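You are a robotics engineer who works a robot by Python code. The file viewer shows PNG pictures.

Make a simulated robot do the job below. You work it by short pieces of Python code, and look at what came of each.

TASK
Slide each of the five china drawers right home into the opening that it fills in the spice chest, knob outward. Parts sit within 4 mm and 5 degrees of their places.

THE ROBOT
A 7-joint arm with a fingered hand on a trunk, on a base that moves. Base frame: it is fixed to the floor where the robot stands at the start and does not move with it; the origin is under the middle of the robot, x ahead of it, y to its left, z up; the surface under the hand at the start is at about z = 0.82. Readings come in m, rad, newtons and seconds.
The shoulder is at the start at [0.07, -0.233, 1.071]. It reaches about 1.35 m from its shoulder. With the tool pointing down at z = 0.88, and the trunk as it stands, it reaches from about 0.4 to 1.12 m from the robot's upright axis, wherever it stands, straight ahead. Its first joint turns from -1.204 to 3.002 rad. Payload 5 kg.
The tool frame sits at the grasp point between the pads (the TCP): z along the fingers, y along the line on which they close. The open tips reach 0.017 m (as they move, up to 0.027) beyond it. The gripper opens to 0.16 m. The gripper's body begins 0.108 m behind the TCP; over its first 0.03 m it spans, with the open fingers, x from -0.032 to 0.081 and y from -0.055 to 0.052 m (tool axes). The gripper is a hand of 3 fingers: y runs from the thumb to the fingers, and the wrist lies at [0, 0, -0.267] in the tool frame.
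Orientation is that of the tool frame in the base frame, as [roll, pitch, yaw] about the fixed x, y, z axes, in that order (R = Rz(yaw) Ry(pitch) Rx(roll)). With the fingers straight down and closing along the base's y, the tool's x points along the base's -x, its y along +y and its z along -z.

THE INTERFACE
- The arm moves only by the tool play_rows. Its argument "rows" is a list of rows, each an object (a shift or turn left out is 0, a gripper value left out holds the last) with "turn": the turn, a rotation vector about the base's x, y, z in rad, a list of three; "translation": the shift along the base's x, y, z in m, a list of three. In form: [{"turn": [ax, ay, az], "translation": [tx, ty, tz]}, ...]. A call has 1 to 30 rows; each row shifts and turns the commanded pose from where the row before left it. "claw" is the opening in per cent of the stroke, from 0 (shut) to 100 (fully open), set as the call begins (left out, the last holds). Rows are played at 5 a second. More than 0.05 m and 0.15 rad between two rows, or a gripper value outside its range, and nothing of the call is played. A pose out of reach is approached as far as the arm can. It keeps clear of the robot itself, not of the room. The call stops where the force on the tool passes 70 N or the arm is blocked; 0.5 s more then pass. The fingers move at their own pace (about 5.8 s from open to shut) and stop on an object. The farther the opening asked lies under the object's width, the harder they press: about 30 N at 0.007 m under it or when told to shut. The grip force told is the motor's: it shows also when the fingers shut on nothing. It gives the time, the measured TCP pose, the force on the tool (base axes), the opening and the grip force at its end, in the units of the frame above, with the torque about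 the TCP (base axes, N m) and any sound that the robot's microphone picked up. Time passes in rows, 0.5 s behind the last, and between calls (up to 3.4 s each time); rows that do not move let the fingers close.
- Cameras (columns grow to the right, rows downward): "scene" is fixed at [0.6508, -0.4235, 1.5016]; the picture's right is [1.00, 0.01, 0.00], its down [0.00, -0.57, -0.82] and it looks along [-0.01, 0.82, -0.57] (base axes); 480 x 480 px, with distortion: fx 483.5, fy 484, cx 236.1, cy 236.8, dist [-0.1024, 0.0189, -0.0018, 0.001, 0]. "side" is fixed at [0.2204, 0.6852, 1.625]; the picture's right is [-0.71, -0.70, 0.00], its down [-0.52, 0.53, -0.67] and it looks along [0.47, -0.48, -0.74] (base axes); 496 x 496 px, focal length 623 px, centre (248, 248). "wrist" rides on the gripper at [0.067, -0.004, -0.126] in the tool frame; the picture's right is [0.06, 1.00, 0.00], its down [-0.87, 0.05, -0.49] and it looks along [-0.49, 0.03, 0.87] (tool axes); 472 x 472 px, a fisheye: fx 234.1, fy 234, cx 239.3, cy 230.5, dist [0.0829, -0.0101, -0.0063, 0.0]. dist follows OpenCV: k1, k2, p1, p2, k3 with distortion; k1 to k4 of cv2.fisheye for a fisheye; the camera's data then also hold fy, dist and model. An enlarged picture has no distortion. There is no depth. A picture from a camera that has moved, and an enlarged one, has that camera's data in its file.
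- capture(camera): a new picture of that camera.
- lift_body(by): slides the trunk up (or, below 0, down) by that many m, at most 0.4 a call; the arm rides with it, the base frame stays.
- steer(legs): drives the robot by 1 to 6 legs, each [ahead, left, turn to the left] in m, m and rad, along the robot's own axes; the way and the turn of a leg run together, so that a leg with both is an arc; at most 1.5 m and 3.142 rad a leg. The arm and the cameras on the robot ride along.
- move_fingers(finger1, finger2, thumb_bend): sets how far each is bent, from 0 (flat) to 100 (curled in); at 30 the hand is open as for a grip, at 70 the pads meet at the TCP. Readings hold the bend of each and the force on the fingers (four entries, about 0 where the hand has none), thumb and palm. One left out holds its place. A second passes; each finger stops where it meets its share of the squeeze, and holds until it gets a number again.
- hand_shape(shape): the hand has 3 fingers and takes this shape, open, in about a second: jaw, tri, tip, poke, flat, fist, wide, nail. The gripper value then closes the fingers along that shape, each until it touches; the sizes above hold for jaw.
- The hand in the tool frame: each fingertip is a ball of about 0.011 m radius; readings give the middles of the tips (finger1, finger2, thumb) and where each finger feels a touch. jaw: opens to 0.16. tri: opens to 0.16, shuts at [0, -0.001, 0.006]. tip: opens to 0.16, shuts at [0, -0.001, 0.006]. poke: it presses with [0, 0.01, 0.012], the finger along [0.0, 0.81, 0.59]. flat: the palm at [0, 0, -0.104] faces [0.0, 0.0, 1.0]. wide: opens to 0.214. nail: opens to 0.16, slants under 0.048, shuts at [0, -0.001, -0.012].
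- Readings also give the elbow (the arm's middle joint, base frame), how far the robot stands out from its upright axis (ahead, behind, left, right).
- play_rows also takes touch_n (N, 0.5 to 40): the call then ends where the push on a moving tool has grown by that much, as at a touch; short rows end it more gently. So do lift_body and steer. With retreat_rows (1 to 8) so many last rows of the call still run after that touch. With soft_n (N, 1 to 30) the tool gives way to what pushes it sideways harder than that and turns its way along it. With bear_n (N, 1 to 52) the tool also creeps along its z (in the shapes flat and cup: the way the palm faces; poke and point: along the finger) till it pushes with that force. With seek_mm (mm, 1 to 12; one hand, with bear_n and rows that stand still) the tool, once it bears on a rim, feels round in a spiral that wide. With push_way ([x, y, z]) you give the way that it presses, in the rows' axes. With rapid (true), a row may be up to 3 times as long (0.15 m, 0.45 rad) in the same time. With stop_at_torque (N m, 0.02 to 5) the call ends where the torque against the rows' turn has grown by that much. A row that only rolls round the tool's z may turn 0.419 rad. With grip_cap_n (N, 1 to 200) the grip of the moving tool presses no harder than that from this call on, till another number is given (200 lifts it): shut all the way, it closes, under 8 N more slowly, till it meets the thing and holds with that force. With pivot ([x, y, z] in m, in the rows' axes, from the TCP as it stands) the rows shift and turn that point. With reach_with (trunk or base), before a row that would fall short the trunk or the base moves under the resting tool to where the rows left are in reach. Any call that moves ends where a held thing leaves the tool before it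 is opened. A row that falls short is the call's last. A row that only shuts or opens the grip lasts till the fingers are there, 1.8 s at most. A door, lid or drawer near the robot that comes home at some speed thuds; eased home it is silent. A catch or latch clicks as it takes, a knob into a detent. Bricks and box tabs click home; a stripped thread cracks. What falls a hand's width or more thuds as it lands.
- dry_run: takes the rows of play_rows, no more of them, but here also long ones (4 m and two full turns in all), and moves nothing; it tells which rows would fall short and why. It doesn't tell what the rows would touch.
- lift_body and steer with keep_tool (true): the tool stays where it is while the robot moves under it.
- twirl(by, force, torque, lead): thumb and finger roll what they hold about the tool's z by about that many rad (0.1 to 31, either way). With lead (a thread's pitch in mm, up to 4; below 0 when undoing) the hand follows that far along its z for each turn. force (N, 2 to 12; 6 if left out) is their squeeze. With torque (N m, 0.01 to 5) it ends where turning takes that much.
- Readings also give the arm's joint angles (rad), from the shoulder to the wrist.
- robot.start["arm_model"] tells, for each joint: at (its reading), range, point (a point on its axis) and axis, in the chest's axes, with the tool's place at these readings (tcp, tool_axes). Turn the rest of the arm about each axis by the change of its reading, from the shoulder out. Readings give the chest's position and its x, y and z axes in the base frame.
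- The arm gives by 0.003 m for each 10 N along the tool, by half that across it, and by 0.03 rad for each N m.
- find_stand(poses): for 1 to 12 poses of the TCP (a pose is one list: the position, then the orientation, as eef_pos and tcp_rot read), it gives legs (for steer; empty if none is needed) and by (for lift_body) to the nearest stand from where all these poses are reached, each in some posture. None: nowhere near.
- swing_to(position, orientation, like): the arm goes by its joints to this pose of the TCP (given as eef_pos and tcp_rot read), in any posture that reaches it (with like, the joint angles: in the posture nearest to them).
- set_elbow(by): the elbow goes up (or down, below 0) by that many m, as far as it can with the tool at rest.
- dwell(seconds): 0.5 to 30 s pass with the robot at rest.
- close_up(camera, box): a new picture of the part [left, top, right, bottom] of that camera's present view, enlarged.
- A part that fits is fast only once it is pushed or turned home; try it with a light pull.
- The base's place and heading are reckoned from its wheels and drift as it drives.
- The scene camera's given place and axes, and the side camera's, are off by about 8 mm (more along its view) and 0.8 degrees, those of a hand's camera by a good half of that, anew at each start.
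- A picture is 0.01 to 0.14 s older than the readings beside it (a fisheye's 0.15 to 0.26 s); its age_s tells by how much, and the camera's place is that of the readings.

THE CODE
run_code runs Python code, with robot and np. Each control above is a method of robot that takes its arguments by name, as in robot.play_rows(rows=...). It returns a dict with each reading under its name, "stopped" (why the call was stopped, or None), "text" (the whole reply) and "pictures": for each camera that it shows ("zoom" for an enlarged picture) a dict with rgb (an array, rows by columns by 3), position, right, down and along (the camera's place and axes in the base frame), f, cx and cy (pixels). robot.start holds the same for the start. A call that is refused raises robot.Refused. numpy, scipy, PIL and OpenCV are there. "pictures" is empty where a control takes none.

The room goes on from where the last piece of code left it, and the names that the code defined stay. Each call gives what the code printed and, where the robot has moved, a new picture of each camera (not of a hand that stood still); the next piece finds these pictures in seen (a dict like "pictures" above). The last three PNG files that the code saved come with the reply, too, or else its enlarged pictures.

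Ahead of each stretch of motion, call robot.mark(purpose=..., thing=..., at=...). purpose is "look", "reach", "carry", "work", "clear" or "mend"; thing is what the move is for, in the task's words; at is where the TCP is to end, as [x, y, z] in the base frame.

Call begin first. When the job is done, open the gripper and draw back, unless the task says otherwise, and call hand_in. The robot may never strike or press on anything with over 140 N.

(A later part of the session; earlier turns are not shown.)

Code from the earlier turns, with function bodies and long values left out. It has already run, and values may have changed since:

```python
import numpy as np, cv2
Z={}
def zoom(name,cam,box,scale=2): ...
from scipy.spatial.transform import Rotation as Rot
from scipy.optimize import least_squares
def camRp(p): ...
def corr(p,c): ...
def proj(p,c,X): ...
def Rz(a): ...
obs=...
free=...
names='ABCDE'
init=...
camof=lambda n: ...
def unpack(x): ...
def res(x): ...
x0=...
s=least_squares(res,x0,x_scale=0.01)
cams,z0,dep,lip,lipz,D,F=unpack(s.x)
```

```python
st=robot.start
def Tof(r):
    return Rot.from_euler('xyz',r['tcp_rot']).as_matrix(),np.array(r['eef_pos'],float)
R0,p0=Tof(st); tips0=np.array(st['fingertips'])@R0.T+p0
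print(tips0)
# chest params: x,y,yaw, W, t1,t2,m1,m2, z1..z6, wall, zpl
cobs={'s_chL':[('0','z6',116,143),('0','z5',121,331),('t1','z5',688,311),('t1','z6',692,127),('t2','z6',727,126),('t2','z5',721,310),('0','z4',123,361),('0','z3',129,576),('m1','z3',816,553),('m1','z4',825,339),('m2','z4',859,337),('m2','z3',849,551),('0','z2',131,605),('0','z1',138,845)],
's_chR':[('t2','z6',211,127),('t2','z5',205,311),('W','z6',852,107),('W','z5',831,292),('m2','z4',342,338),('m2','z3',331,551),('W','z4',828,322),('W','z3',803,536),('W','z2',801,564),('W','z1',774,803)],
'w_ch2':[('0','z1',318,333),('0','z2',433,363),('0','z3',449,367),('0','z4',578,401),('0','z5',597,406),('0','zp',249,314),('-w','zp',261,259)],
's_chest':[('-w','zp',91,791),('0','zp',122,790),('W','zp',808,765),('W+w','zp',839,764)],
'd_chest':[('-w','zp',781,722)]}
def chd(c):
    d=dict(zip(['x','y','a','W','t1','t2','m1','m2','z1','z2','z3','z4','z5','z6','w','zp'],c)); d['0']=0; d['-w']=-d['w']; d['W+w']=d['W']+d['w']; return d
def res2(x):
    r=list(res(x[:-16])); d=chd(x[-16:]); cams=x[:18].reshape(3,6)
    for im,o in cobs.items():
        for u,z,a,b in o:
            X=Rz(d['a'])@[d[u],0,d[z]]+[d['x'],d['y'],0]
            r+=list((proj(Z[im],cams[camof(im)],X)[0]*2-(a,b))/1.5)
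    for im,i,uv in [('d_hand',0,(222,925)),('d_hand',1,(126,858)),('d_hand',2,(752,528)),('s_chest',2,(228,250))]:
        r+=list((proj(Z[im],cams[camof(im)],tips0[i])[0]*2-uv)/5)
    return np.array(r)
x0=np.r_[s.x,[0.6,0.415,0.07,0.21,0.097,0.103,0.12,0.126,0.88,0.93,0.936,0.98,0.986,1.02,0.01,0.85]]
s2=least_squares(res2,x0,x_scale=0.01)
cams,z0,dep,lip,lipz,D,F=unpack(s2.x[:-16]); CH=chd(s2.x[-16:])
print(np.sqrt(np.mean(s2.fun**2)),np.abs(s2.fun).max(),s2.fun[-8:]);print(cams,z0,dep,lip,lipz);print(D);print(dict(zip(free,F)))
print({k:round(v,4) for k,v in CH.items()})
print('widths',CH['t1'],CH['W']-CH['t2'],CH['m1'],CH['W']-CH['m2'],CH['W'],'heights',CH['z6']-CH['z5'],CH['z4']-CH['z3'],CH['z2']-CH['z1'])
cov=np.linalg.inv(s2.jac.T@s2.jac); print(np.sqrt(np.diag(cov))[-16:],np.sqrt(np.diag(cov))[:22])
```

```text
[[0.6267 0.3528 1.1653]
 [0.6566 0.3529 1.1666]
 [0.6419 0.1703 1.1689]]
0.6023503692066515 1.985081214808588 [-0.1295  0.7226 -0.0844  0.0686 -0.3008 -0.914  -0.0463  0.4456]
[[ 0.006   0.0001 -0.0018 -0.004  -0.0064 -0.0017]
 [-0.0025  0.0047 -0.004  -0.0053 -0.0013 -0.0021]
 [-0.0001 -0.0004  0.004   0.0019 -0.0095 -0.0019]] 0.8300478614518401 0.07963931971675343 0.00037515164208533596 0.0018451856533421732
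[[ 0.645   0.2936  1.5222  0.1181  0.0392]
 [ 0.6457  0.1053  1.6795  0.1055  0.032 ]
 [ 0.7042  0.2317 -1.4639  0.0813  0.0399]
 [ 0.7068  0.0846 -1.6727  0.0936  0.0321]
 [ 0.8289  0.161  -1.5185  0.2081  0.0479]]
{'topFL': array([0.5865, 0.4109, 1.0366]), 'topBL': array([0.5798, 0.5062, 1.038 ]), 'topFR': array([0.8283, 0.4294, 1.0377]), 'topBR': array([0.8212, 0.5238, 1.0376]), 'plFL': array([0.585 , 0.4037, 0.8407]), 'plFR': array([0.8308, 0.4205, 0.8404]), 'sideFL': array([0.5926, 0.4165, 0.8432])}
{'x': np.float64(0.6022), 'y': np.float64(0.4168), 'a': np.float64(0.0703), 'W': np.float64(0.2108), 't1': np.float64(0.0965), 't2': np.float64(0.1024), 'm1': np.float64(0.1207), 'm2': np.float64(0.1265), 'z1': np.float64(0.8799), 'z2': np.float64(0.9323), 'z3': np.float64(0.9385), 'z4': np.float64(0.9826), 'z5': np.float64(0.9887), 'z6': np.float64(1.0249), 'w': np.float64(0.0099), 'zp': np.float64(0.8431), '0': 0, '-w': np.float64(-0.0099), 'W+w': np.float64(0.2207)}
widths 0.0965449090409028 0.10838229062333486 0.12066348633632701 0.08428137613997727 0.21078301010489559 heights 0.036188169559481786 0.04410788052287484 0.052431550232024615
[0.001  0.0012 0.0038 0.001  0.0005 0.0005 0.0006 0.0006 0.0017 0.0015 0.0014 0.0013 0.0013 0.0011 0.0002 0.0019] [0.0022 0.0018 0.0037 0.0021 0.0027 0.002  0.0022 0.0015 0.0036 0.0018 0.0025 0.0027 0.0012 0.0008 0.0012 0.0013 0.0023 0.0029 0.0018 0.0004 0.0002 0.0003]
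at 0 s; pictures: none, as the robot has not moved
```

```python
def ray(p,c,uv):
    R,t=corr(p,c); d=R@np.array([(uv[0]-p['cx'])/p['f'],(uv[1]-p['cy'])/p['f'],1]); return t,d/np.linalg.norm(d)
def onplane(p,c,uv,P,n):
    t,d=ray(p,c,uv); return t+d*((P-t)@n)/(d@n)
for nm,uv,x in [('f1 pip',(318,650),0.0305),('f1 dip',(268,838),0.029),('f1 base',(400,345),0.015),('th 1',(752,347),0.017),('th 2',(783,464),0.014)]:
    X=onplane(Z['d_hand'],cams[1],np.array(uv)/2,p0+R0[:,0]*x,R0[:,0]); print(nm,R0.T@(X-p0))
for nm,uv,x in [('f1 pip',(518,660),0.0305),('f1 dip',(413,531),0.029)]:
    X=onplane(Z['w_chest'],cams[2],np.array(uv)/2,p0+R0[:,0]*x,R0[:,0]); print(nm,R0.T@(X-p0))
AM=st['arm_model']; q_at=np.array(AM['at']); QR=np.array(AM['range']); AP=np.array(AM['point']); AA=np.array(AM['axis']); AA/=np.linalg.norm(AA,axis=1)[:,None]
TA=np.array(AM['tool_axes']).T; TP=np.array(AM['tcp']); CP=np.array(st['chest position']); CA=np.array(st['chest axes']).T
def fk(q,dz=0,allp=False):
    R=np.eye(3); t=np.zeros(3); pts=[]
    for i in range(7):
        pts.append(CA@(R@AP[i]+t)+CP+[0,0,dz])
        Ri=Rot.from_rotvec(AA[i]*(q[i]-q_at[i])).as_matrix(); ti=AP[i]-Ri@AP[i]
        t=R@ti+t; R=R@Ri
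    Rt=CA@R@TA; pt=CA@(R@TP+t)+CP+[0,0,dz]
    return (Rt,pt,np.array(pts)) if allp else (Rt,pt)
def ik(R,p,q0,dz=0,w=0.002):
    def f(q):
        Rq,pq=fk(q,dz); return np.r_[pq-p,0.3*Rot.from_matrix(Rq@R.T).as_rotvec(),w*(q-q0)]
    s=least_squares(f,np.clip(q0,QR[:,0]+1e-3,QR[:,1]-1e-3),bounds=(QR[:,0],QR[:,1])); return s.x,np.linalg.norm(s.fun[:6])
print(fk(q_at,allp=True))
# knob geometry of D
def drawerT(i): return Rz(D[i,2]),np.array([D[i,0],D[i,1],z0])
def tri(o):
    A=np.zeros((3,3));b=np.zeros(3)
    for im,uv in o:
        t,d=ray(Z[im],cams[camof(im)],np.array(uv)/2); M=np.eye(3)-np.outer(d,d);A+=M;b+=M@t
    return np.linalg.solve(A,b)
for i,o in [(3,[('s_D',(153,415)),('d_dr',(675,361)),('w_dr',(291,468))]),(2,[('s_dr',(333,358)),('d_dr',(438,544)),('w_dr',(585,484))]),(4,[('s_dr',(629,471)),('d_dr',(349,292)),('w_dr',(451,703))])]:
    R,t=drawerT(i); print(names[i],R.T@(tri(o)-t))
R,t=drawerT(3)
for uv,z in [((117,412),0.017),((150,353),0.017),((143,477),0.017),((180,415),0.017),((204,417),0.017),((228,381),0.017),((222,462),0.017),((238,633),0.034),((269,635),0.034),((297,629),0.032),((812,680),0.032),((838,690),0.032)]:
    print(uv,R.T@(onplane(Z['s_D'],cams[0],np.array(uv)/2,t+[0,0,z],np.array([0,0,1.]))-t))
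```

```text
f1 pip [ 0.0305  0.0739 -0.062 ]
f1 dip [ 0.029   0.0881 -0.023 ]
f1 base [ 0.015   0.0357 -0.1048]
th 1 [ 0.017  -0.0673 -0.0606]
th 2 [ 0.014  -0.0849 -0.022 ]
f1 pip [ 0.0305  0.0626 -0.0661]
f1 dip [ 0.029   0.0774 -0.0288]
(array([[-1.    , -0.0002,  0.0028],
       [-0.0002,  1.    , -0.0007],
       [-0.0028, -0.0007, -1.    ]]), array([0.6379, 0.2642, 1.1766]), array([[ 0.0706, -0.1454,  1.0705],
       [ 0.0706, -0.2333,  1.0705],
       [ 0.1752, -0.2114,  1.2008],
       [ 0.424 , -0.1242,  1.4947],
       [ 0.5619,  0.2787,  1.4981],
       [ 0.6372,  0.2643,  1.4434],
       [ 0.6374,  0.2644,  1.3884]]))
D [ 0.     -0.014   0.0171]
C [-0.0003 -0.0137  0.0205]
E [ 0.0001 -0.0143  0.0252]
(117, 412) [ 0.0001 -0.0197  0.017 ]
(150, 353) [-0.0107 -0.0157  0.017 ]
(143, 477) [ 0.0108 -0.0152  0.017 ]
(180, 415) [-0.0003 -0.0107  0.017 ]
(204, 417) [-0.0004 -0.0073  0.017 ]
(228, 381) [-0.007  -0.0042  0.017 ]
(222, 462) [ 0.007  -0.0043  0.017 ]
(238, 633) [ 0.0474 -0.0003  0.034 ]
(269, 635) [0.0472 0.0038 0.034 ]
(297, 629) [0.0444 0.0075 0.032 ]
(812, 680) [0.0446 0.0761 0.032 ]
(838, 690) [0.0458 0.0795 0.032 ]
at 0 s; pictures: none, as the robot has not moved
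```

```python
def Rx(a): return Rot.from_rotvec([a,0,0]).as_matrix()
PKM=np.diag([-1.,1,-1]); WU=np.array([[0,-1.,0],[-1,0,0],[0,0,-1]]); WT=np.array([[0,1.,0],[1,0,0],[0,0,-1]])
rad=np.radians
def openT(n,CH_=None):
    c=CH_ or CH
    u0,u1,zb,zt={'D':(0,c['t1'],c['z5'],c['z6']),'B':(c['t2'],c['W'],c['z5'],c['z6']),'A':(0,c['m1'],c['z3'],c['z4']),'C':(c['m2'],c['W'],c['z3'],c['z4']),'E':(0,c['W'],c['z1'],c['z2'])}[n]
    return Rz(c['a']),Rz(c['a'])@[(u0+u1)/2,0,zb]+[c['x'],c['y'],0]
def longrows(poses,R,p):
    rows=[]
    for R1,p1 in poses:
        rows.append({'translation':list(map(float,p1-p)),'turn':list(map(float,Rot.from_matrix(R1@R.T).as_rotvec()))}); R,p=R1,p1
    return rows
def cyc(n,M,al):
    i=names.index(n); Rd,td=drawerT(i); Ro,to=openT(n); G=Rx(al)@M; g=np.array([0,0.01,0.025])
    return [(Rd@G,td+Rd@g+[0,0,0.08]),(Rd@G,td+Rd@g),(Rd@G,td+Rd@g+[0,0,0.08]),(Ro@G,to+Ro@(g+[0,-0.1,0])),(Ro@G,to+Ro@(g+[0,-0.04,0]))]
for n,M,al,lab in [('E',PKM,12,'PK'),('C',WU,38,'WU'),('D',WU,25,'WU'),('A',WU,38,'WU'),('B',WU,25,'WU'),('A',WT,38,'WT'),('B',WT,25,'WT')]:
    ps=cyc(n,M,rad(al))
    pre=[] 
    if lab=='WU' and n in 'AB': pre=[ps[3]]
    print('==',n,lab); print(robot.dry_run(rows=longrows(pre+ps,R0,p0))['text'])
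    q=q_at.copy()
    for R,p in pre+ps:
        q,e=ik(R,p,q); print(np.round(q,2),round(e,4))
```

```text
== E PK
every row is in reach
fingertips at the last pose, as now bent (base frame): [[0.687, 0.484, 0.919], [0.717, 0.486, 0.919], [0.715, 0.307, 0.883]]
[ 2.06  0.05 -1.86  1.42 -1.33  0.32  2.88] 0.0
[ 1.98  0.06 -1.9   1.46 -1.27  0.23  2.93] 0.0
[ 2.06  0.05 -1.86  1.42 -1.33  0.32  2.88] 0.0
[ 2.13 -0.11 -1.96  1.46 -0.93  0.6   1.66] 0.0
[ 2.12 -0.21 -1.95  1.35 -0.93  0.63  1.66] 0.0
== C WU
every row is in reach
fingertips at the last pose, as now bent (base frame): [[0.682, 0.387, 0.951], [0.68, 0.41, 0.969], [0.863, 0.41, 0.962]]
[ 2.28 -0.06 -1.94  1.92 -1.14 -0.1   1.86] 0.0
[ 2.19 -0.11 -2.01  1.93 -1.12 -0.21  1.91] 0.0
[ 2.28 -0.06 -1.94  1.92 -1.15 -0.1   1.86] 0.0
[ 2.15  0.08 -2.11  1.52 -0.31  0.58  0.25] 0.0
[ 2.13 -0.02 -2.08  1.44 -0.31  0.59  0.29] 0.0
== D WU
every row is in reach
fingertips at the last pose, as now bent (base frame): [[0.562, 0.375, 1.003], [0.56, 0.402, 1.016], [0.743, 0.401, 1.012]]
[ 2.26  0.17 -1.96  1.98 -1.2   0.11  1.86] 0.0
[ 2.17  0.14 -2.01  2.   -1.16 -0.01  1.91] 0.0
[ 2.26  0.17 -1.96  1.98 -1.2   0.11  1.86] 0.0
[ 2.3   0.05 -1.97  1.68 -0.59  0.61  0.33] 0.0
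[ 2.28 -0.05 -1.94  1.59 -0.6   0.62  0.36] 0.0
== A WU
every row is in reach
fingertips at the last pose, as now bent (base frame): [[0.574, 0.379, 0.951], [0.572, 0.403, 0.97], [0.755, 0.402, 0.962]]
[ 2.07  0.19 -1.85  1.77 -0.57  0.38  0.23] 0.0
[ 2.22 -0.22 -2.38  1.33  0.04  1.46 -0.71] 0.0
[ 2.16 -0.26 -2.45  1.34  0.05  1.37 -0.75] 0.0
[ 2.22 -0.22 -2.38  1.33  0.04  1.46 -0.71] 0.0
[ 2.28  0.1  -2.16  1.78 -0.19  0.44  0.41] 0.0
[ 2.26  0.01 -2.12  1.7  -0.2   0.44  0.45] 0.0
== B WU
every row is in reach
fingertips at the last pose, as now bent (base frame): [[0.67, 0.383, 1.003], [0.668, 0.41, 1.016], [0.851, 0.408, 1.012]]
[ 2.21 -0.01 -2.    1.41 -0.67  0.73  0.14] 0.0
[ 2.49 -0.12 -2.57  1.7  -0.17  1.22 -1.24] 0.0
[ 2.39 -0.13 -2.57  1.72 -0.23  1.1  -1.29] 0.0
[ 2.48 -0.1  -2.54  1.7  -0.24  1.21 -1.28] 0.0
[ 2.24 -0.02 -2.06  1.42 -0.59  0.75  0.19] 0.0
[ 2.23 -0.12 -2.04  1.32 -0.59  0.77  0.22] 0.0
== A WT
would fall short: row 5 (row 5: joint 5, 7 at its end (1 is at the shoulder); short by 0.04 m and 0.017 rad; another posture of the arm reaches the last pose; with reach_with the robot looks for a place from which the rows are in reach)
fingertips at the last pose, as now bent (base frame): [[0.752, 0.415, 0.969], [0.754, 0.392, 0.951], [0.571, 0.389, 0.962]]
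[ 2.12 -0.29 -2.16  1.14 -1.3   1.44  1.31] 0.0
[ 1.99 -0.26 -2.1   1.16 -1.27  1.27  1.38] 0.0
[ 2.12 -0.29 -2.16  1.15 -1.26  1.44  1.35] 0.0
[ 1.45  0.09 -1.01  1.65 -1.47  0.01  3.  ] 0.0092
[ 1.45 -0.02 -1.01  1.56 -1.47 -0.05  3.  ] 0.0069
== B WT
every row is in reach
fingertips at the last pose, as now bent (base frame): [[0.848, 0.423, 1.016], [0.85, 0.395, 1.003], [0.667, 0.395, 1.012]]
[ 2.14  0.09 -1.97  1.58 -1.37  0.98  1.26] 0.0
[ 2.03  0.1  -1.98  1.62 -1.3   0.87  1.32] 0.0
[ 2.14  0.09 -1.97  1.58 -1.37  0.98  1.26] 0.0
[ 1.94  0.01 -1.55  1.31 -1.24  0.46  2.96] 0.0
[ 1.95 -0.09 -1.56  1.2  -1.23  0.48  2.96] 0.0
at 0 s; pictures: scene, wrist, side
```

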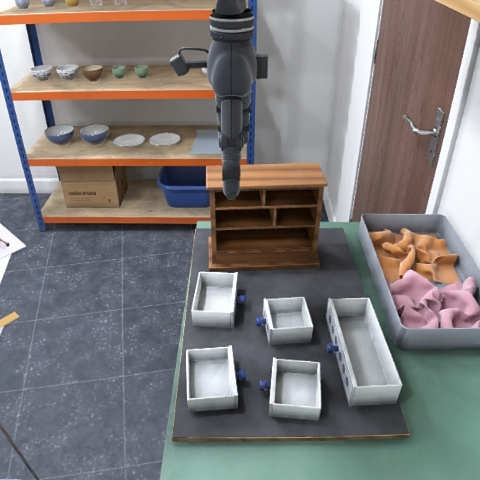

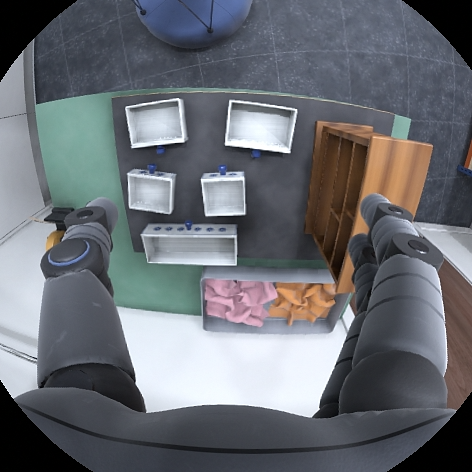

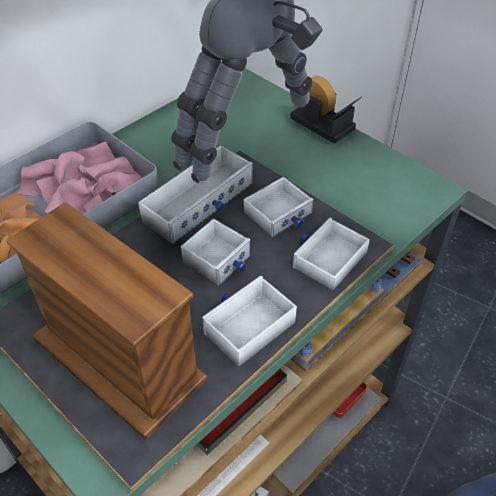

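```python
from scipy.spatial.transform import Slerp
from scipy.ndimage import gaussian_filter1d
last=st
def show(r):
    global last
    last=r
    print({k:(np.round(r[k],4).tolist() if r[k] is not None and not isinstance(r[k],str) else r[k]) for k in ['stopped','t','eef_pos','tcp_rot','force','moment','gripper_width','finger_force','bend','finger forces','fingertips','joint angles'] if k in r})
    ex=[k for k in r if k not in st]
    if ex: print({k:r[k] for k in ex})
    return r
def path(wps,start,v=0.04,w=0.12,blend=0.06,nmin=2):
    Rs=[start[0]]+[a for a,b in wps]; Ps=np.array([start[1]]+[b for a,b in wps])
    seg=[max(np.linalg.norm(Ps[i+1]-Ps[i])/v,Rot.from_matrix(Rs[i+1]@Rs[i].T).magnitude()/w,1e-3) for i in range(len(wps))]
    S=np.r_[0,np.cumsum(seg)]; T=S[-1]; N=400; s=np.linspace(0,T,N)
    P=np.c_[[np.interp(s,S,Ps[:,k]) for k in range(3)]].T
    Q=Slerp(S,Rot.from_matrix(Rs))(np.clip(s,0,T)).as_quat()
    for i in range(1,N):
        if Q[i]@Q[i-1]<0: Q[i]*=-1
    X=np.c_[P,Q]
    if len(wps)>1 and blend>0:
        Xp=np.r_[2*X[0]-X[:0:-1],X,2*X[-1]-X[-2::-1]]; X=gaussian_filter1d(Xp,blend*N,axis=0)[N-1:2*N-1]
    n=max(nmin,int(np.ceil(T))+2)
    sp=np.minimum(1,np.minimum(np.arange(1,n+1),np.arange(n,0,-1))/3.0); f=np.cumsum(sp)/sp.sum()
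    Y=np.c_[[np.interp(f,np.linspace(0,1,N),X[:,k]) for k in range(7)]].T
    return [(Rot.from_quat(y[3:]).as_matrix(),y[:3]) for y in Y]
def go(wps,v=0.04,w=0.12,blend=0.06,nmin=2,hold=0,start=None,**kw):
    start=start or Tof(last)
    ps=path(wps,start,v,w,blend,nmin); rows=longrows(ps,*start)+[{'translation':[0,0,0]}]*hold
    assert len(rows)<=30,len(rows)
    r=show(robot.play_rows(rows=rows,**kw))
    R,p=Tof(r); print('rows',len(rows),'err mm',(p-wps[-1][1])*1000,'deg',np.degrees(Rot.from_matrix(R@wps[-1][0].T).as_rotvec()))
    return r
def Wgrasp(n,al,hlow=0.0145,vtr=0.0055,ztip=0.015):
    G=Rx(al)@WU
    mid=np.array([0,vtr+0.015*np.cos(al),hlow+0.015*np.sin(al)])
    return G,mid-G[:,2]*ztip
Rd,td=drawerT(2); G,g=Wgrasp('C',rad(40))
Rg,pg=Rd@G,td+Rd@g
pre=pg+Rd@[0,-0.015,0.05]
robot.mark(purpose='reach',thing='small square china drawer',at=pg.tolist())
r=go([(Rg,pre)],claw=64)
print(r['text'])
```

```text
{'stopped': None, 't': 2.3, 'eef_pos': [0.6958, 0.2336, 0.9178], 'tcp_rot': [3.14, 0.697, -3.037], 'force': [0.2, -0.5, 0.3], 'moment': [-0.01, 0.03, -0.01], 'gripper_width': 0.102, 'finger_force': 0.1, 'bend': [45.0, 45.0, 44.0], 'finger forces': [0.0, 0.0, 0.1, 0.0, 0.0, 0.0], 'fingertips': [[0.0151, 0.0613, 0.0059], [-0.0158, 0.0615, 0.0063], [0.0007, -0.0634, 0.0048]], 'joint angles': [2.365, -0.127, -2.021, 1.981, -1.049, -0.124, 1.977]}
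{"joints allow a turn about the tool's z of": [1.047, -1.92]}
rows 9 err mm [-0.7538  2.7557  2.1197] deg [ 0.0627  0.0719 -0.0738]
t: 2.3
eef_pos: [0.6958, 0.2336, 0.9178]
tcp_rot: [3.14, 0.697, -3.037]
force: [0.2, -0.5, 0.3]
moment: [-0.01, 0.03, -0.01]
gripper_width: 0.102
finger_force: 0.1
shape: jaw
bend: [45.0, 45.0, 44.0]
finger forces: [0.0, 0.0, 0.1, 0.0, 0.0, 0.0]
fingertips: [[0.0151, 0.0613, 0.0059], [-0.0158, 0.0615, 0.0063], [0.0007, -0.0634, 0.0048]]
joint angles: [2.365, -0.127, -2.021, 1.981, -1.049, -0.124, 1.977]
elbow: [0.4695, -0.1305, 1.4543]
joints allow a turn about the tool's z of: [1.047, -1.92]
trunk travel left (down, up): [-0.461, 0.479]
robot x, y, heading: [-0.0013, 0.0021, -0.0]
stands out: [0.725, 0.28, 0.322, 0.311]
chest position: [0.0049, -0.001, 1.0697]
chest axes: [[1.0, -0.0001, -0.004], [0.0001, 1.0, 0.0008], [0.004, -0.0008, 1.0]]
at 2 s; pictures: scene, wrist, side
```

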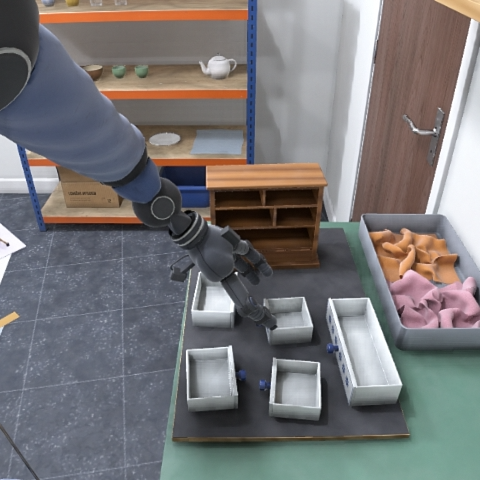

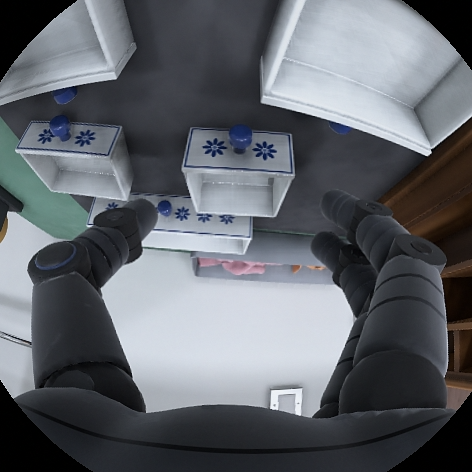

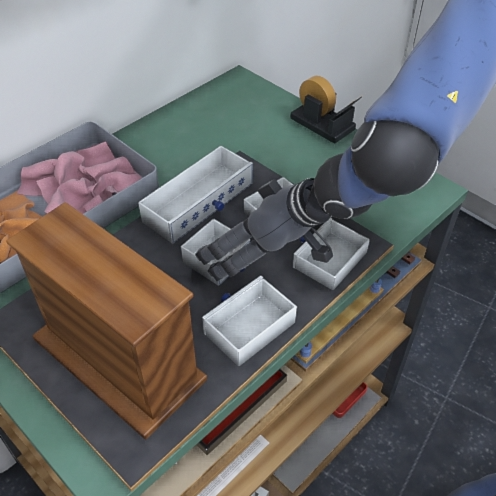

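```python
R1,p1=Tof(last); POSE={k:(R0,p0) for k in Z}; TIPS={k:np.array(st['fingertips']) for k in Z}
_zoom=zoom
def zoom(name,cam,box,scale=2):
    p=_zoom(name,cam,box,scale); POSE[name]=Tof(last); TIPS[name]=np.array(last['fingertips']); return p
for (R,p),pic in [((R0,p0),st['pictures']['wrist']),((R1,p1),seen['wrist'])]:
    Rc,pc=camRp(pic); print(R.T@(pc-p),Rot.from_matrix(R.T@Rc).as_rotvec())
print(fk(np.array(last['joint angles']))[1]-p1, fk(q_at)[1]-p0)
zoom('w_1','wrist',[90,20,390,320]); zoom('s_1','scene',[190,215,320,345]); zoom('d_1','side',[172,190,282,300])
```

```text
[ 0.0678 -0.003  -0.1289] [-0.4124 -0.3879  1.4712]
[ 0.0665 -0.0046 -0.1266] [-0.4121 -0.3887  1.4717]
[-0.0024  0.0004  0.0025] [-0.0038  0.0017  0.0034]
at 2 s; pictures: w_1.png, s_1.png, d_1.png
```

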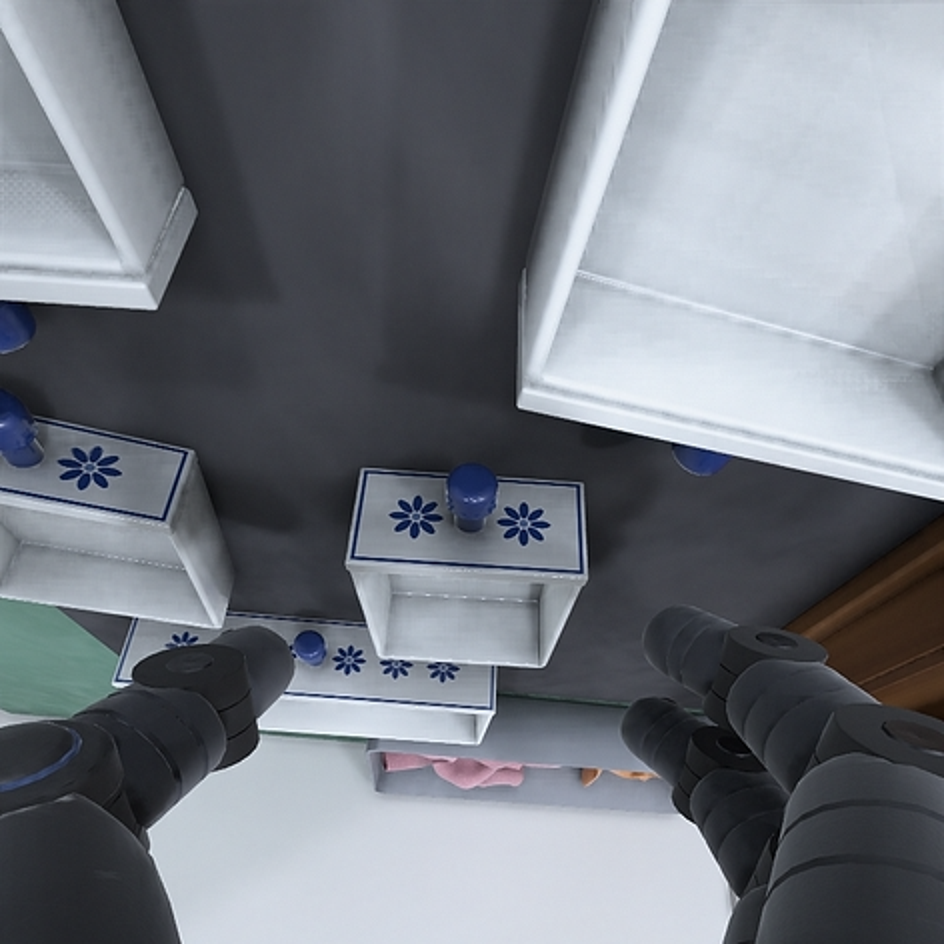

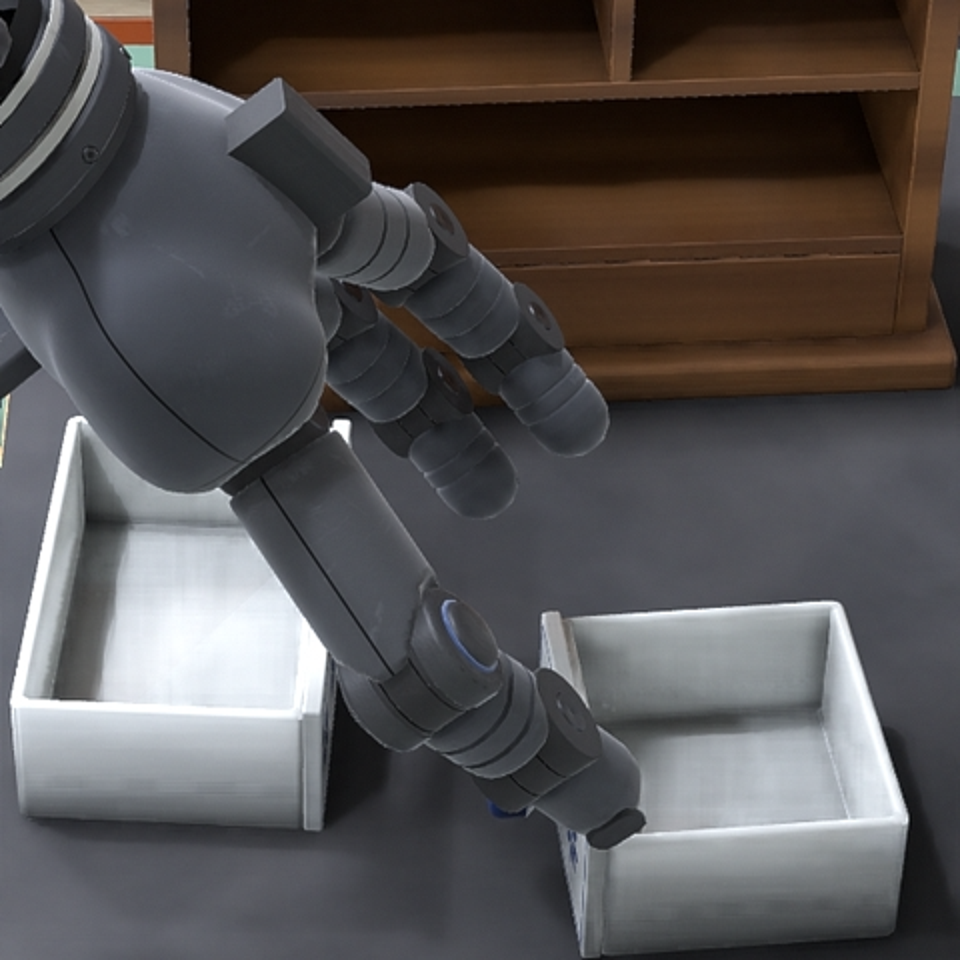

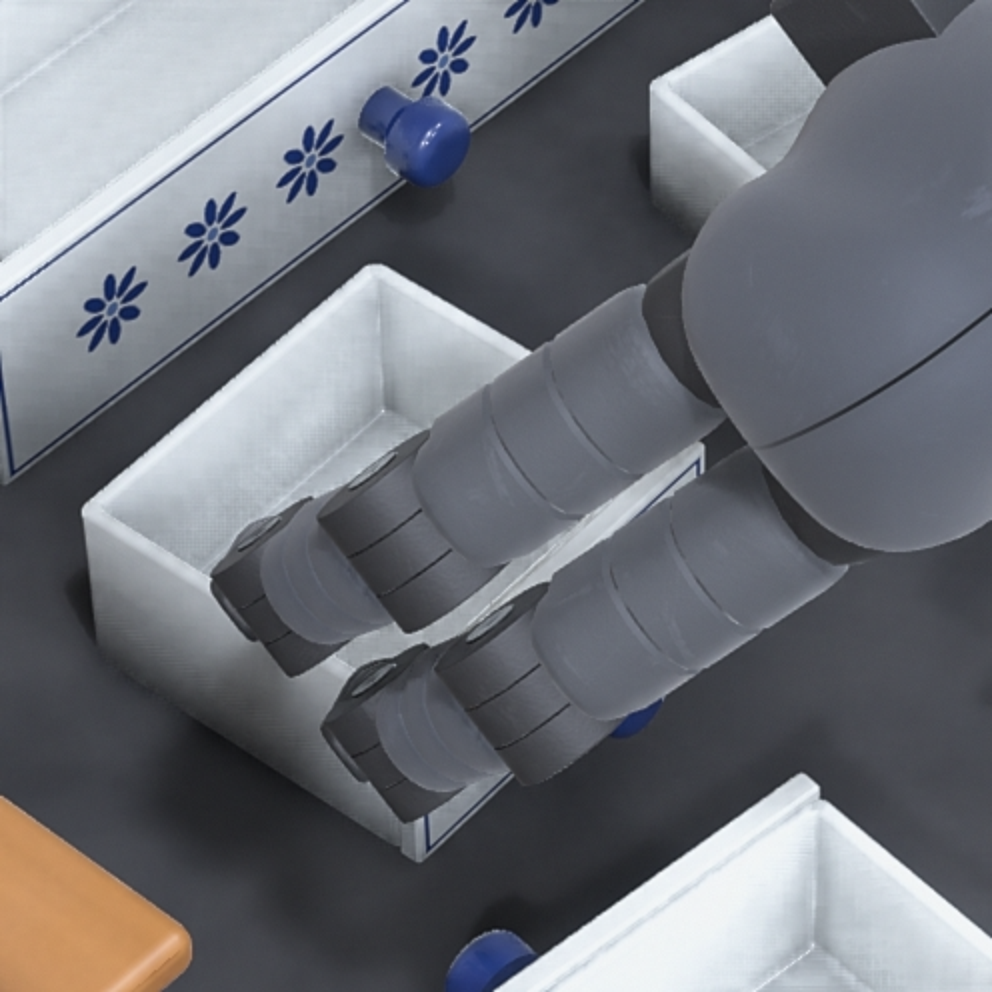

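```python
RM=Rot.from_rotvec([-0.41225,-0.3883,1.47145]).as_matrix(); PM=np.array([0.067,-0.004,-0.126])
def Tcam(pic):
    Rc,pc=camRp(pic); R=Rc@RM.T; return R,pc-R@PM
Tread=Tof
def Tof(r):
    if r.get('pictures') and 'wrist' in r['pictures']: return Tcam(r['pictures']['wrist'])
    if '_T' not in r: r['_T']=Tcam(robot.capture(camera='wrist')['pictures']['wrist'])
    return r['_T']
R0,p0=Tof(st); R1,p1=Tof(last); print(p0,p1,pre)
for k in POSE: POSE[k]=(R1,p1) if k.endswith('_1') else (R0,p0)
tips0=np.array([[0.015,0.091,0.006],[-0.015,0.091,0.006],[0,-0.092,0.005]])@R0.T+p0
tips1=np.array([[0.015,0.0618,0.006],[-0.015,0.0618,0.006],[0,-0.063,0.005]])@R1.T+p1
obs['C']['w_1']={(1,'f','b'):(360,467),(-1,'f','b'):(585,481),(1,'f','t'):(345,563),(-1,'f','t'):(589,578),(1,'b','t'):(378,661),(-1,'b','t'):(545,668)}
obs['D']['w_1']={(-1,'f','b'):(195,449),(-1,'f','t'):(169,526),(-1,'b','t'):(222,628)}
obs['A']['w_1']={(-1,'f','t'):(516,408)}
obs['B']['w_1']={(1,'f','t'):(157,310),(1,'f','b'):(198,212)}
obs['E']['w_1']={(-1,'f','t'):(496,712),(1,'f','t'):(112,684)}
obs['C']['s_1']={(-1,'f','t'):(541,613),(-1,'b','t'):(839,600),(1,'b','t'):(908,820),(1,'f','b'):(585,957)}
obs['C']['d_1']={(-1,'b','t'):(81,511),(1,'b','t'):(374,261),(-1,'f','b'):(421,863)}
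obs['A']['s_1']={(-1,'f','b'):(322,830),(-1,'f','t'):(322,713),(-1,'b','t'):(10,706),(1,'b','t'):(69,417)}
obs['A']['d_1']={(-1,'f','t'):(805,772)}
tipobs=[('s_1',tips1[1],(573,421),2),('s_1',tips1[0],(483,484),2),('w_1',tips1[0],(674,640),4),('w_1',tips1[1],(649,725),4),('w_1',tips1[2],(262,657),4)]
def res3(x):
    r=list(res2(x)); cams=x[:18].reshape(3,6)
    for im,X,uv,sg in tipobs: r+=list((proj(Z[im],cams[camof(im)],X)[0]*2-uv)/sg)
    return np.array(r)
def report(s):
    global cams,z0,dep,lip,lipz,D,F,CH
    cams,z0,dep,lip,lipz,D,F=unpack(s.x[:-16]); CH=chd(s.x[-16:])
    print(np.sqrt(np.mean(s.fun**2)),np.abs(s.fun).max(),s.fun[-18:]);print(cams,z0,dep,lip,lipz);print(D)
    print({k:round(float(v),4) for k,v in CH.items()})
    print('widths',np.array([CH['t1'],CH['W']-CH['t2'],CH['m1'],CH['W']-CH['m2'],CH['W']]),'heights',np.array([CH['z6']-CH['z5'],CH['z4']-CH['z3'],CH['z2']-CH['z1']]))
    cov=np.linalg.inv(s.jac.T@s.jac); print(np.sqrt(np.diag(cov))[-16:])
s3=least_squares(res3,s2.x,x_scale=0.01); report(s3)
for nm,uv,x in [('f1 pip',(915,733),0.0305),('f1 dip',(775,639),0.029),('th 1',(10,752),0.017),('th 2',(190,661),0.014)]:
    X=onplane(Z['w_1'],cams[2],np.array(uv)/2,p1+R1[:,0]*x,R1[:,0]); print(nm,R1.T@(X-p1))
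for nm,uv,x in [('f2 pip',(440,217),-0.0305),('f2 dip',(539,315),-0.029),('th 1',(467,633),-0.017),('th 2',(569,714),-0.014)]:
    X=onplane(Z['s_1'],cams[0],np.array(uv)/2,p1+R1[:,0]*x,R1[:,0]); print(nm,R1.T@(X-p1))
```

```text
[0.6409 0.2636 1.1761] [0.6959 0.2329 0.9186] [0.6966 0.2308 0.9157]
0.6618998792147506 2.717490246952366 [-0.3636 -0.1877 -0.2282  0.1164 -0.4407  0.1321  0.8045  2.0238 -1.1186 -0.6835 -0.6427 -1.0497  0.4125 -0.286   0.4256  0.0195 -2.3113  1.056 ]
[[ 0.0043 -0.0018 -0.0037 -0.0012 -0.0064 -0.0013]
 [-0.0037  0.0032 -0.0092 -0.0062 -0.0002 -0.0018]
 [ 0.0039  0.0009 -0.0001  0.0039 -0.0129 -0.0033]] 0.8336930816254255 0.07969957462707412 0.000470236571857359 0.0019953986336023626
[[ 0.6432  0.2956  1.5209  0.1182  0.0396]
 [ 0.6438  0.1071  1.6796  0.1058  0.032 ]
 [ 0.7023  0.2337 -1.4624  0.0816  0.0398]
 [ 0.7049  0.0863 -1.6726  0.0937  0.0318]
 [ 0.8272  0.1628 -1.5188  0.2083  0.0478]]
{'x': 0.6003, 'y': 0.419, 'a': 0.0697, 'W': 0.211, 't1': 0.0967, 't2': 0.1025, 'm1': 0.1208, 'm2': 0.1266, 'z1': 0.8841, 'z2': 0.9366, 'z3': 0.9427, 'z4': 0.9868, 'z5': 0.993, 'z6': 1.0291, 'w': 0.0099, 'zp': 0.8473, '0': 0.0, '-w': -0.0099, 'W+w': 0.2209}
widths [0.0967 0.1085 0.1208 0.0844 0.211 ] heights [0.0361 0.0441 0.0524]
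[0.0005 0.0007 0.0027 0.0004 0.0003 0.0002 0.0003 0.0003 0.0006 0.0005 0.0005 0.0005 0.0005 0.0005 0.0002 0.0006]
f1 pip [ 0.0305  0.0673 -0.0659]
f1 dip [ 0.029   0.0683 -0.0264]
th 1 [ 0.017  -0.0703 -0.0652]
th 2 [ 0.014  -0.0636 -0.0245]
f2 pip [-0.0305  0.064  -0.067 ]
f2 dip [-0.029   0.0651 -0.0245]
th 1 [-0.017  -0.0795 -0.0675]
th 2 [-0.014  -0.0711 -0.0251]
at 2 s; pictures: none, as the robot has not moved
```

```python
def Wgrasp(n,al,hlow=0.0145,vtr=0.008,ztip=0.006):
    G=Rx(al)@WU
    mid=np.array([0,vtr+0.015*np.cos(al),hlow+0.015*np.sin(al)])
    return G,mid-G[:,2]*ztip
Rd,td=drawerT(2); G,g=Wgrasp('C',rad(40),hlow=0.014)
Rg,pg=Rd@G,td+Rd@g
robot.mark(purpose='reach',thing='small square china drawer',at=pg.tolist())
r=go([(Rg,pg)],v=0.02)
Zr=[{'translation':[0,0,0]}]
r=show(robot.play_rows(rows=Zr*2,claw=44,grip_cap_n=20))
print(r['text'])
zoom('w_2','wrist',[120,90,360,330]); zoom('s_2','scene',[240,275,320,355])
```

```text
{'stopped': None, 't': 4.7, 'eef_pos': [0.7169, 0.2359, 0.8602], 'tcp_rot': [3.14, 0.7, -3.037], 'force': [0.3, -0.1, -0.6], 'moment': [-0.01, -0.01, 0.01], 'gripper_width': 0.102, 'finger_force': 0.0, 'bend': [45.0, 45.0, 44.0], 'finger forces': [0.1, 0.0, 0.0, 0.1, 0.0, 0.1], 'fingertips': [[0.0151, 0.0613, 0.0059], [-0.0158, 0.0615, 0.0063], [0.0007, -0.0634, 0.0048]], 'joint angles': [2.283, -0.161, -2.084, 1.948, -1.023, -0.206, 1.97]}
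{"joints allow a turn about the tool's z of": [1.047, -1.396]}
rows 6 err mm [ 0.2342 -0.6059 -1.123 ] deg [ 0.0403 -0.1093 -0.1785]
{'stopped': None, 't': 6.2, 'eef_pos': [0.7171, 0.2363, 0.8603], 'tcp_rot': [3.14, 0.7, -3.037], 'force': [0.1, -0.4, 1.0], 'moment': [0.0, 0.02, 0.0], 'gripper_width': 0.076, 'finger_force': 20.2, 'bend': [52.0, 52.0, 50.0], 'finger forces': [9.6, 9.9, 0.1, 0.1, 19.6, 0.1], 'fingertips': [[0.0152, 0.0471, 0.0068], [-0.0156, 0.0476, 0.0061], [0.0, -0.0534, 0.0045]], 'joint angles': [2.283, -0.161, -2.084, 1.948, -1.023, -0.204, 1.97]}
{'mean force': [-0.2, 0.31, 0.04], 'touch': [[0.0152, 0.0388, 0.0059], [-0.0153, 0.039, 0.0064], [0.0001, -0.0444, 0.0042]], "joints allow a turn about the tool's z of": [1.047, -1.396]}
t: 6.2
eef_pos: [0.7171, 0.2363, 0.8603]
tcp_rot: [3.14, 0.7, -3.037]
force: [0.1, -0.4, 1.0]
mean force: [-0.2, 0.31, 0.04]
moment: [0.0, 0.02, 0.0]
gripper_width: 0.076
finger_force: 20.2
shape: jaw
bend: [52.0, 52.0, 50.0]
finger forces: [9.6, 9.9, 0.1, 0.1, 19.6, 0.1]
fingertips: [[0.0152, 0.0471, 0.0068], [-0.0156, 0.0476, 0.0061], [0.0, -0.0534, 0.0045]]
touch: [[0.0152, 0.0388, 0.0059], [-0.0153, 0.039, 0.0064], [0.0001, -0.0444, 0.0042]]
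joint angles: [2.283, -0.161, -2.084, 1.948, -1.023, -0.204, 1.97]
elbow: [0.4979, -0.1104, 1.4168]
joints allow a turn about the tool's z of: [1.047, -1.396]
trunk travel left (down, up): [-0.461, 0.479]
robot x, y, heading: [-0.0013, 0.0021, -0.0]
stands out: [0.746, 0.28, 0.319, 0.313]
chest position: [0.005, -0.0007, 1.0699]
chest axes: [[1.0, 0.0, -0.0041], [0.0, 1.0, 0.0005], [0.0041, -0.0005, 1.0]]
at 6 s; pictures: scene, wrist, side, w_2.png, s_2.png
```

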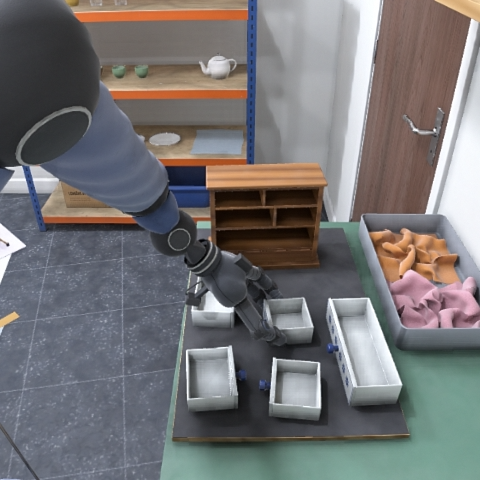

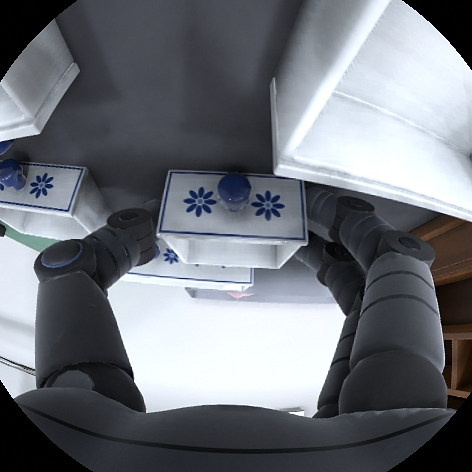

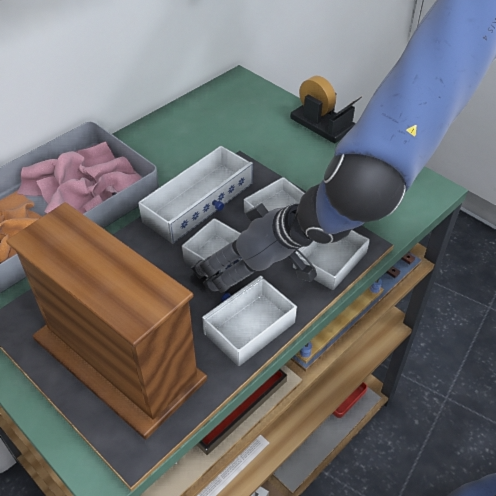

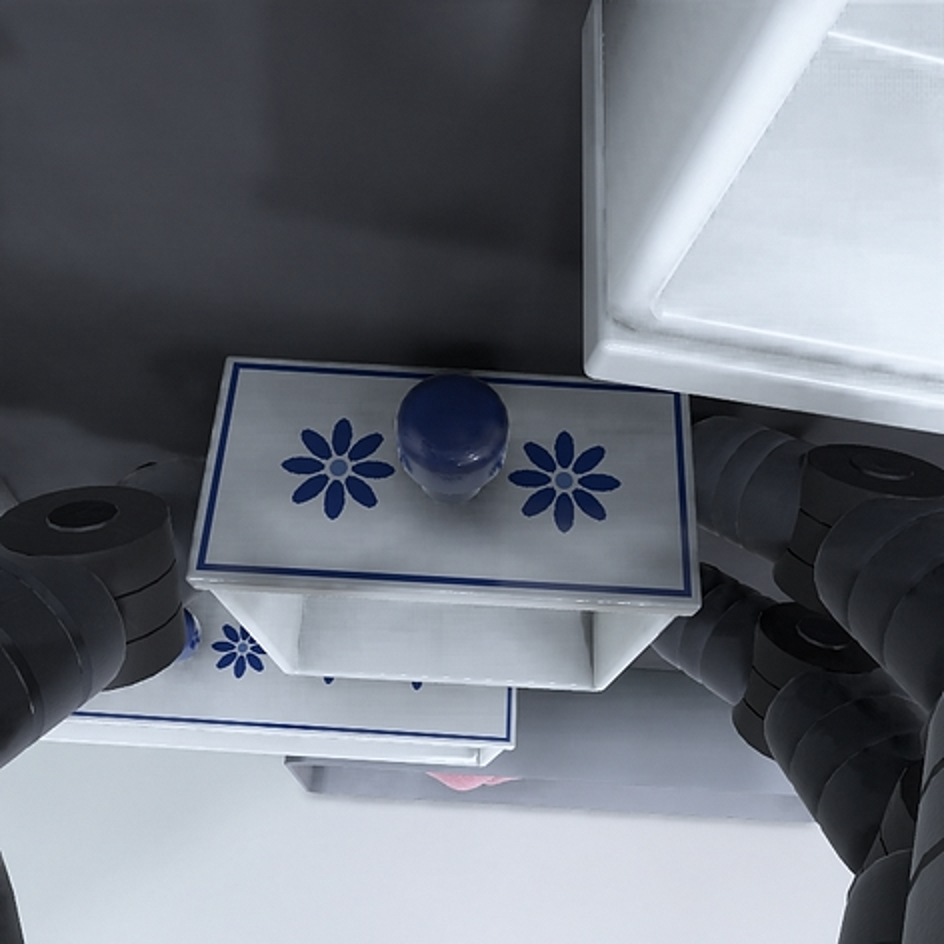

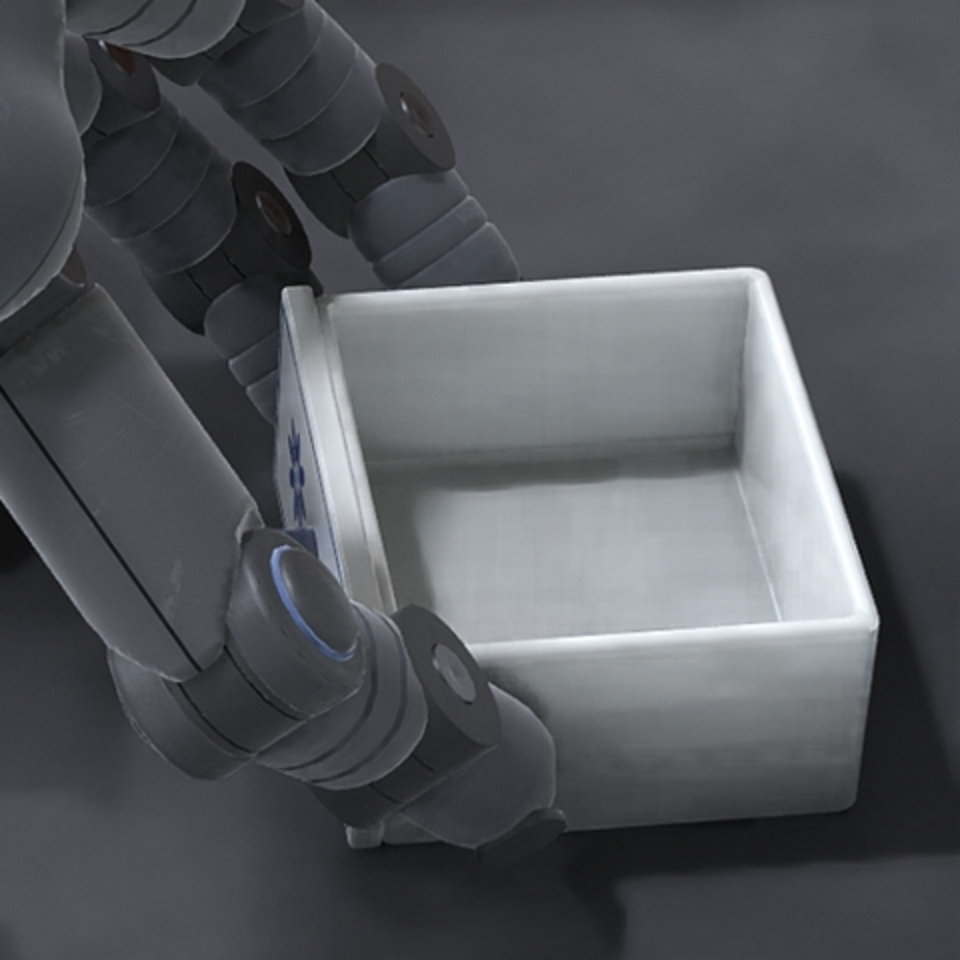

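```python
def dpt(n,key):
    i=names.index(n); w,h=D[i,3:5]; s,fb,tb=key
    return np.array([s*(w/2+(lip if fb=='f' else 0)),0 if fb=='f' else dep,(h+(lipz if fb=='f' else 0)) if tb=='t' else 0])
def fitpose(n,o,T0,verbose=True):
    def f(x):
        R=Rot.from_rotvec(x[3:]).as_matrix()@T0[0]; t=T0[1]+x[:3]; r=[]
        for im,oo in o.items():
            for key,uv in oo.items(): r+=list(proj(Z[im],cams[camof(im)],R@dpt(n,key)+t)[0]*2-uv)
        return np.r_[r,x[:3]*100,x[3:]*10]
    s=least_squares(f,np.zeros(6),x_scale=0.01)
    if verbose: print('rms',np.sqrt(np.mean(s.fun[:-6]**2)).round(2),'d(u,v,z) mm',T0[0].T@s.x[:3]*1000,'deg',np.degrees(T0[0].T@s.x[3:]))
    return Rot.from_rotvec(s.x[3:]).as_matrix()@T0[0],T0[1]+s.x[:3]
ow={'w_2':{(1,'f','b'):(227,356),(-1,'f','t'):(701,605),(1,'f','t'):(186,577),(1,'b','t'):(284,674),(-1,'b','t'):(602,692)}}
os_={'s_2':{(-1,'f','t'):(281,287),(-1,'b','t'):(764,266),(1,'b','t'):(880,625),(1,'b','b'):(856,808),(1,'f','b'):(349,849)}}
Tw=fitpose('C',ow,drawerT(2)); Ts=fitpose('C',os_,drawerT(2)); Tb=fitpose('C',{**ow,**os_},drawerT(2))
R2,p2=Tof(last); print(R2.T@(Tb[1]-p2), G.T@(-g))
print(onplane(Z['s_2'],cams[0],np.array([880,625])/2,np.array([0,0,z0+D[2,4]]),np.array([0,0,1.])),onplane(Z['s_1'],cams[0],np.array([908,820])/2,np.array([0,0,z0+D[2,4]]),np.array([0,0,1.])))
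```

```text
rms 0.47 d(u,v,z) mm [1.7151 0.6191 0.2015] deg [ 0.2126 -0.0728 -0.0263]
rms 0.3 d(u,v,z) mm [ 5.2988 -0.9687  3.1322] deg [-0.2215 -0.1333  0.1897]
rms 1.76 d(u,v,z) mm [ 1.9447 -0.0104  0.1711] deg [-0.1383 -0.0028  0.0781]
[ 0.0296 -0.0018  0.0103] [0.0301 0.     0.0116]
[0.7864 0.1997 0.8735] [0.7857 0.202  0.8735]
at 6 s; pictures: none, as the robot has not moved
```

```python
def inhand(Td,Tt): return Tt[0].T@Td[0],Tt[0].T@(Td[1]-Tt[1])
def toolfor(H,Rd,td): 
    R=Rd@H[0].T; return R,td-R@H[1]
H=inhand(Tb,(R2,p2))
def at_open(n,L,du=0,dz=0.002,pitch=0,T=None):
    Ro,to=T or openT(n); return toolfor(H,Ro@Rx(pitch),to+Ro@[du,L-dep,dz])
robot.mark(purpose='carry',thing='small square china drawer',at=at_open('C',0.035)[1].tolist())
r=go([(R2,p2+[0,0,0.075]),at_open('C',-0.055),at_open('C',-0.008)],blend=0.05)
zoom('w_3','wrist',[130,130,340,340]); zoom('s_3','scene',[252,185,332,265])
```

```text
{'stopped': None, 't': 10.1, 'eef_pos': [0.7718, 0.3599, 0.9737], 'tcp_rot': [-3.137, 0.703, -1.503], 'force': [-0.3, 0.6, -1.9], 'moment': [-0.07, 0.02, -0.01], 'gripper_width': 0.0757, 'finger_force': 19.7, 'bend': [52.0, 52.0, 50.0], 'finger forces': [9.7, 8.8, 0.0, 0.1, 18.9, 0.0], 'fingertips': [[0.0151, 0.0461, 0.0059], [-0.0152, 0.0465, 0.0063], [0.0, -0.0534, 0.0045]], 'joint angles': [2.154, 0.066, -2.096, 1.531, -0.271, 0.552, 0.29]}
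{'touch': [[0.0149, 0.0396, 0.0059], [-0.0124, 0.0386, 0.0083], [-0.0009, -0.0437, 0.0053]], "joints allow a turn about the tool's z of": [3.316, -3.665]}
rows 18 err mm [-1.2911 -0.9638  2.0336] deg [ 0.1343 -0.1811 -0.1212]
at 10 s; pictures: scene, wrist, side, w_3.png, s_3.png
```

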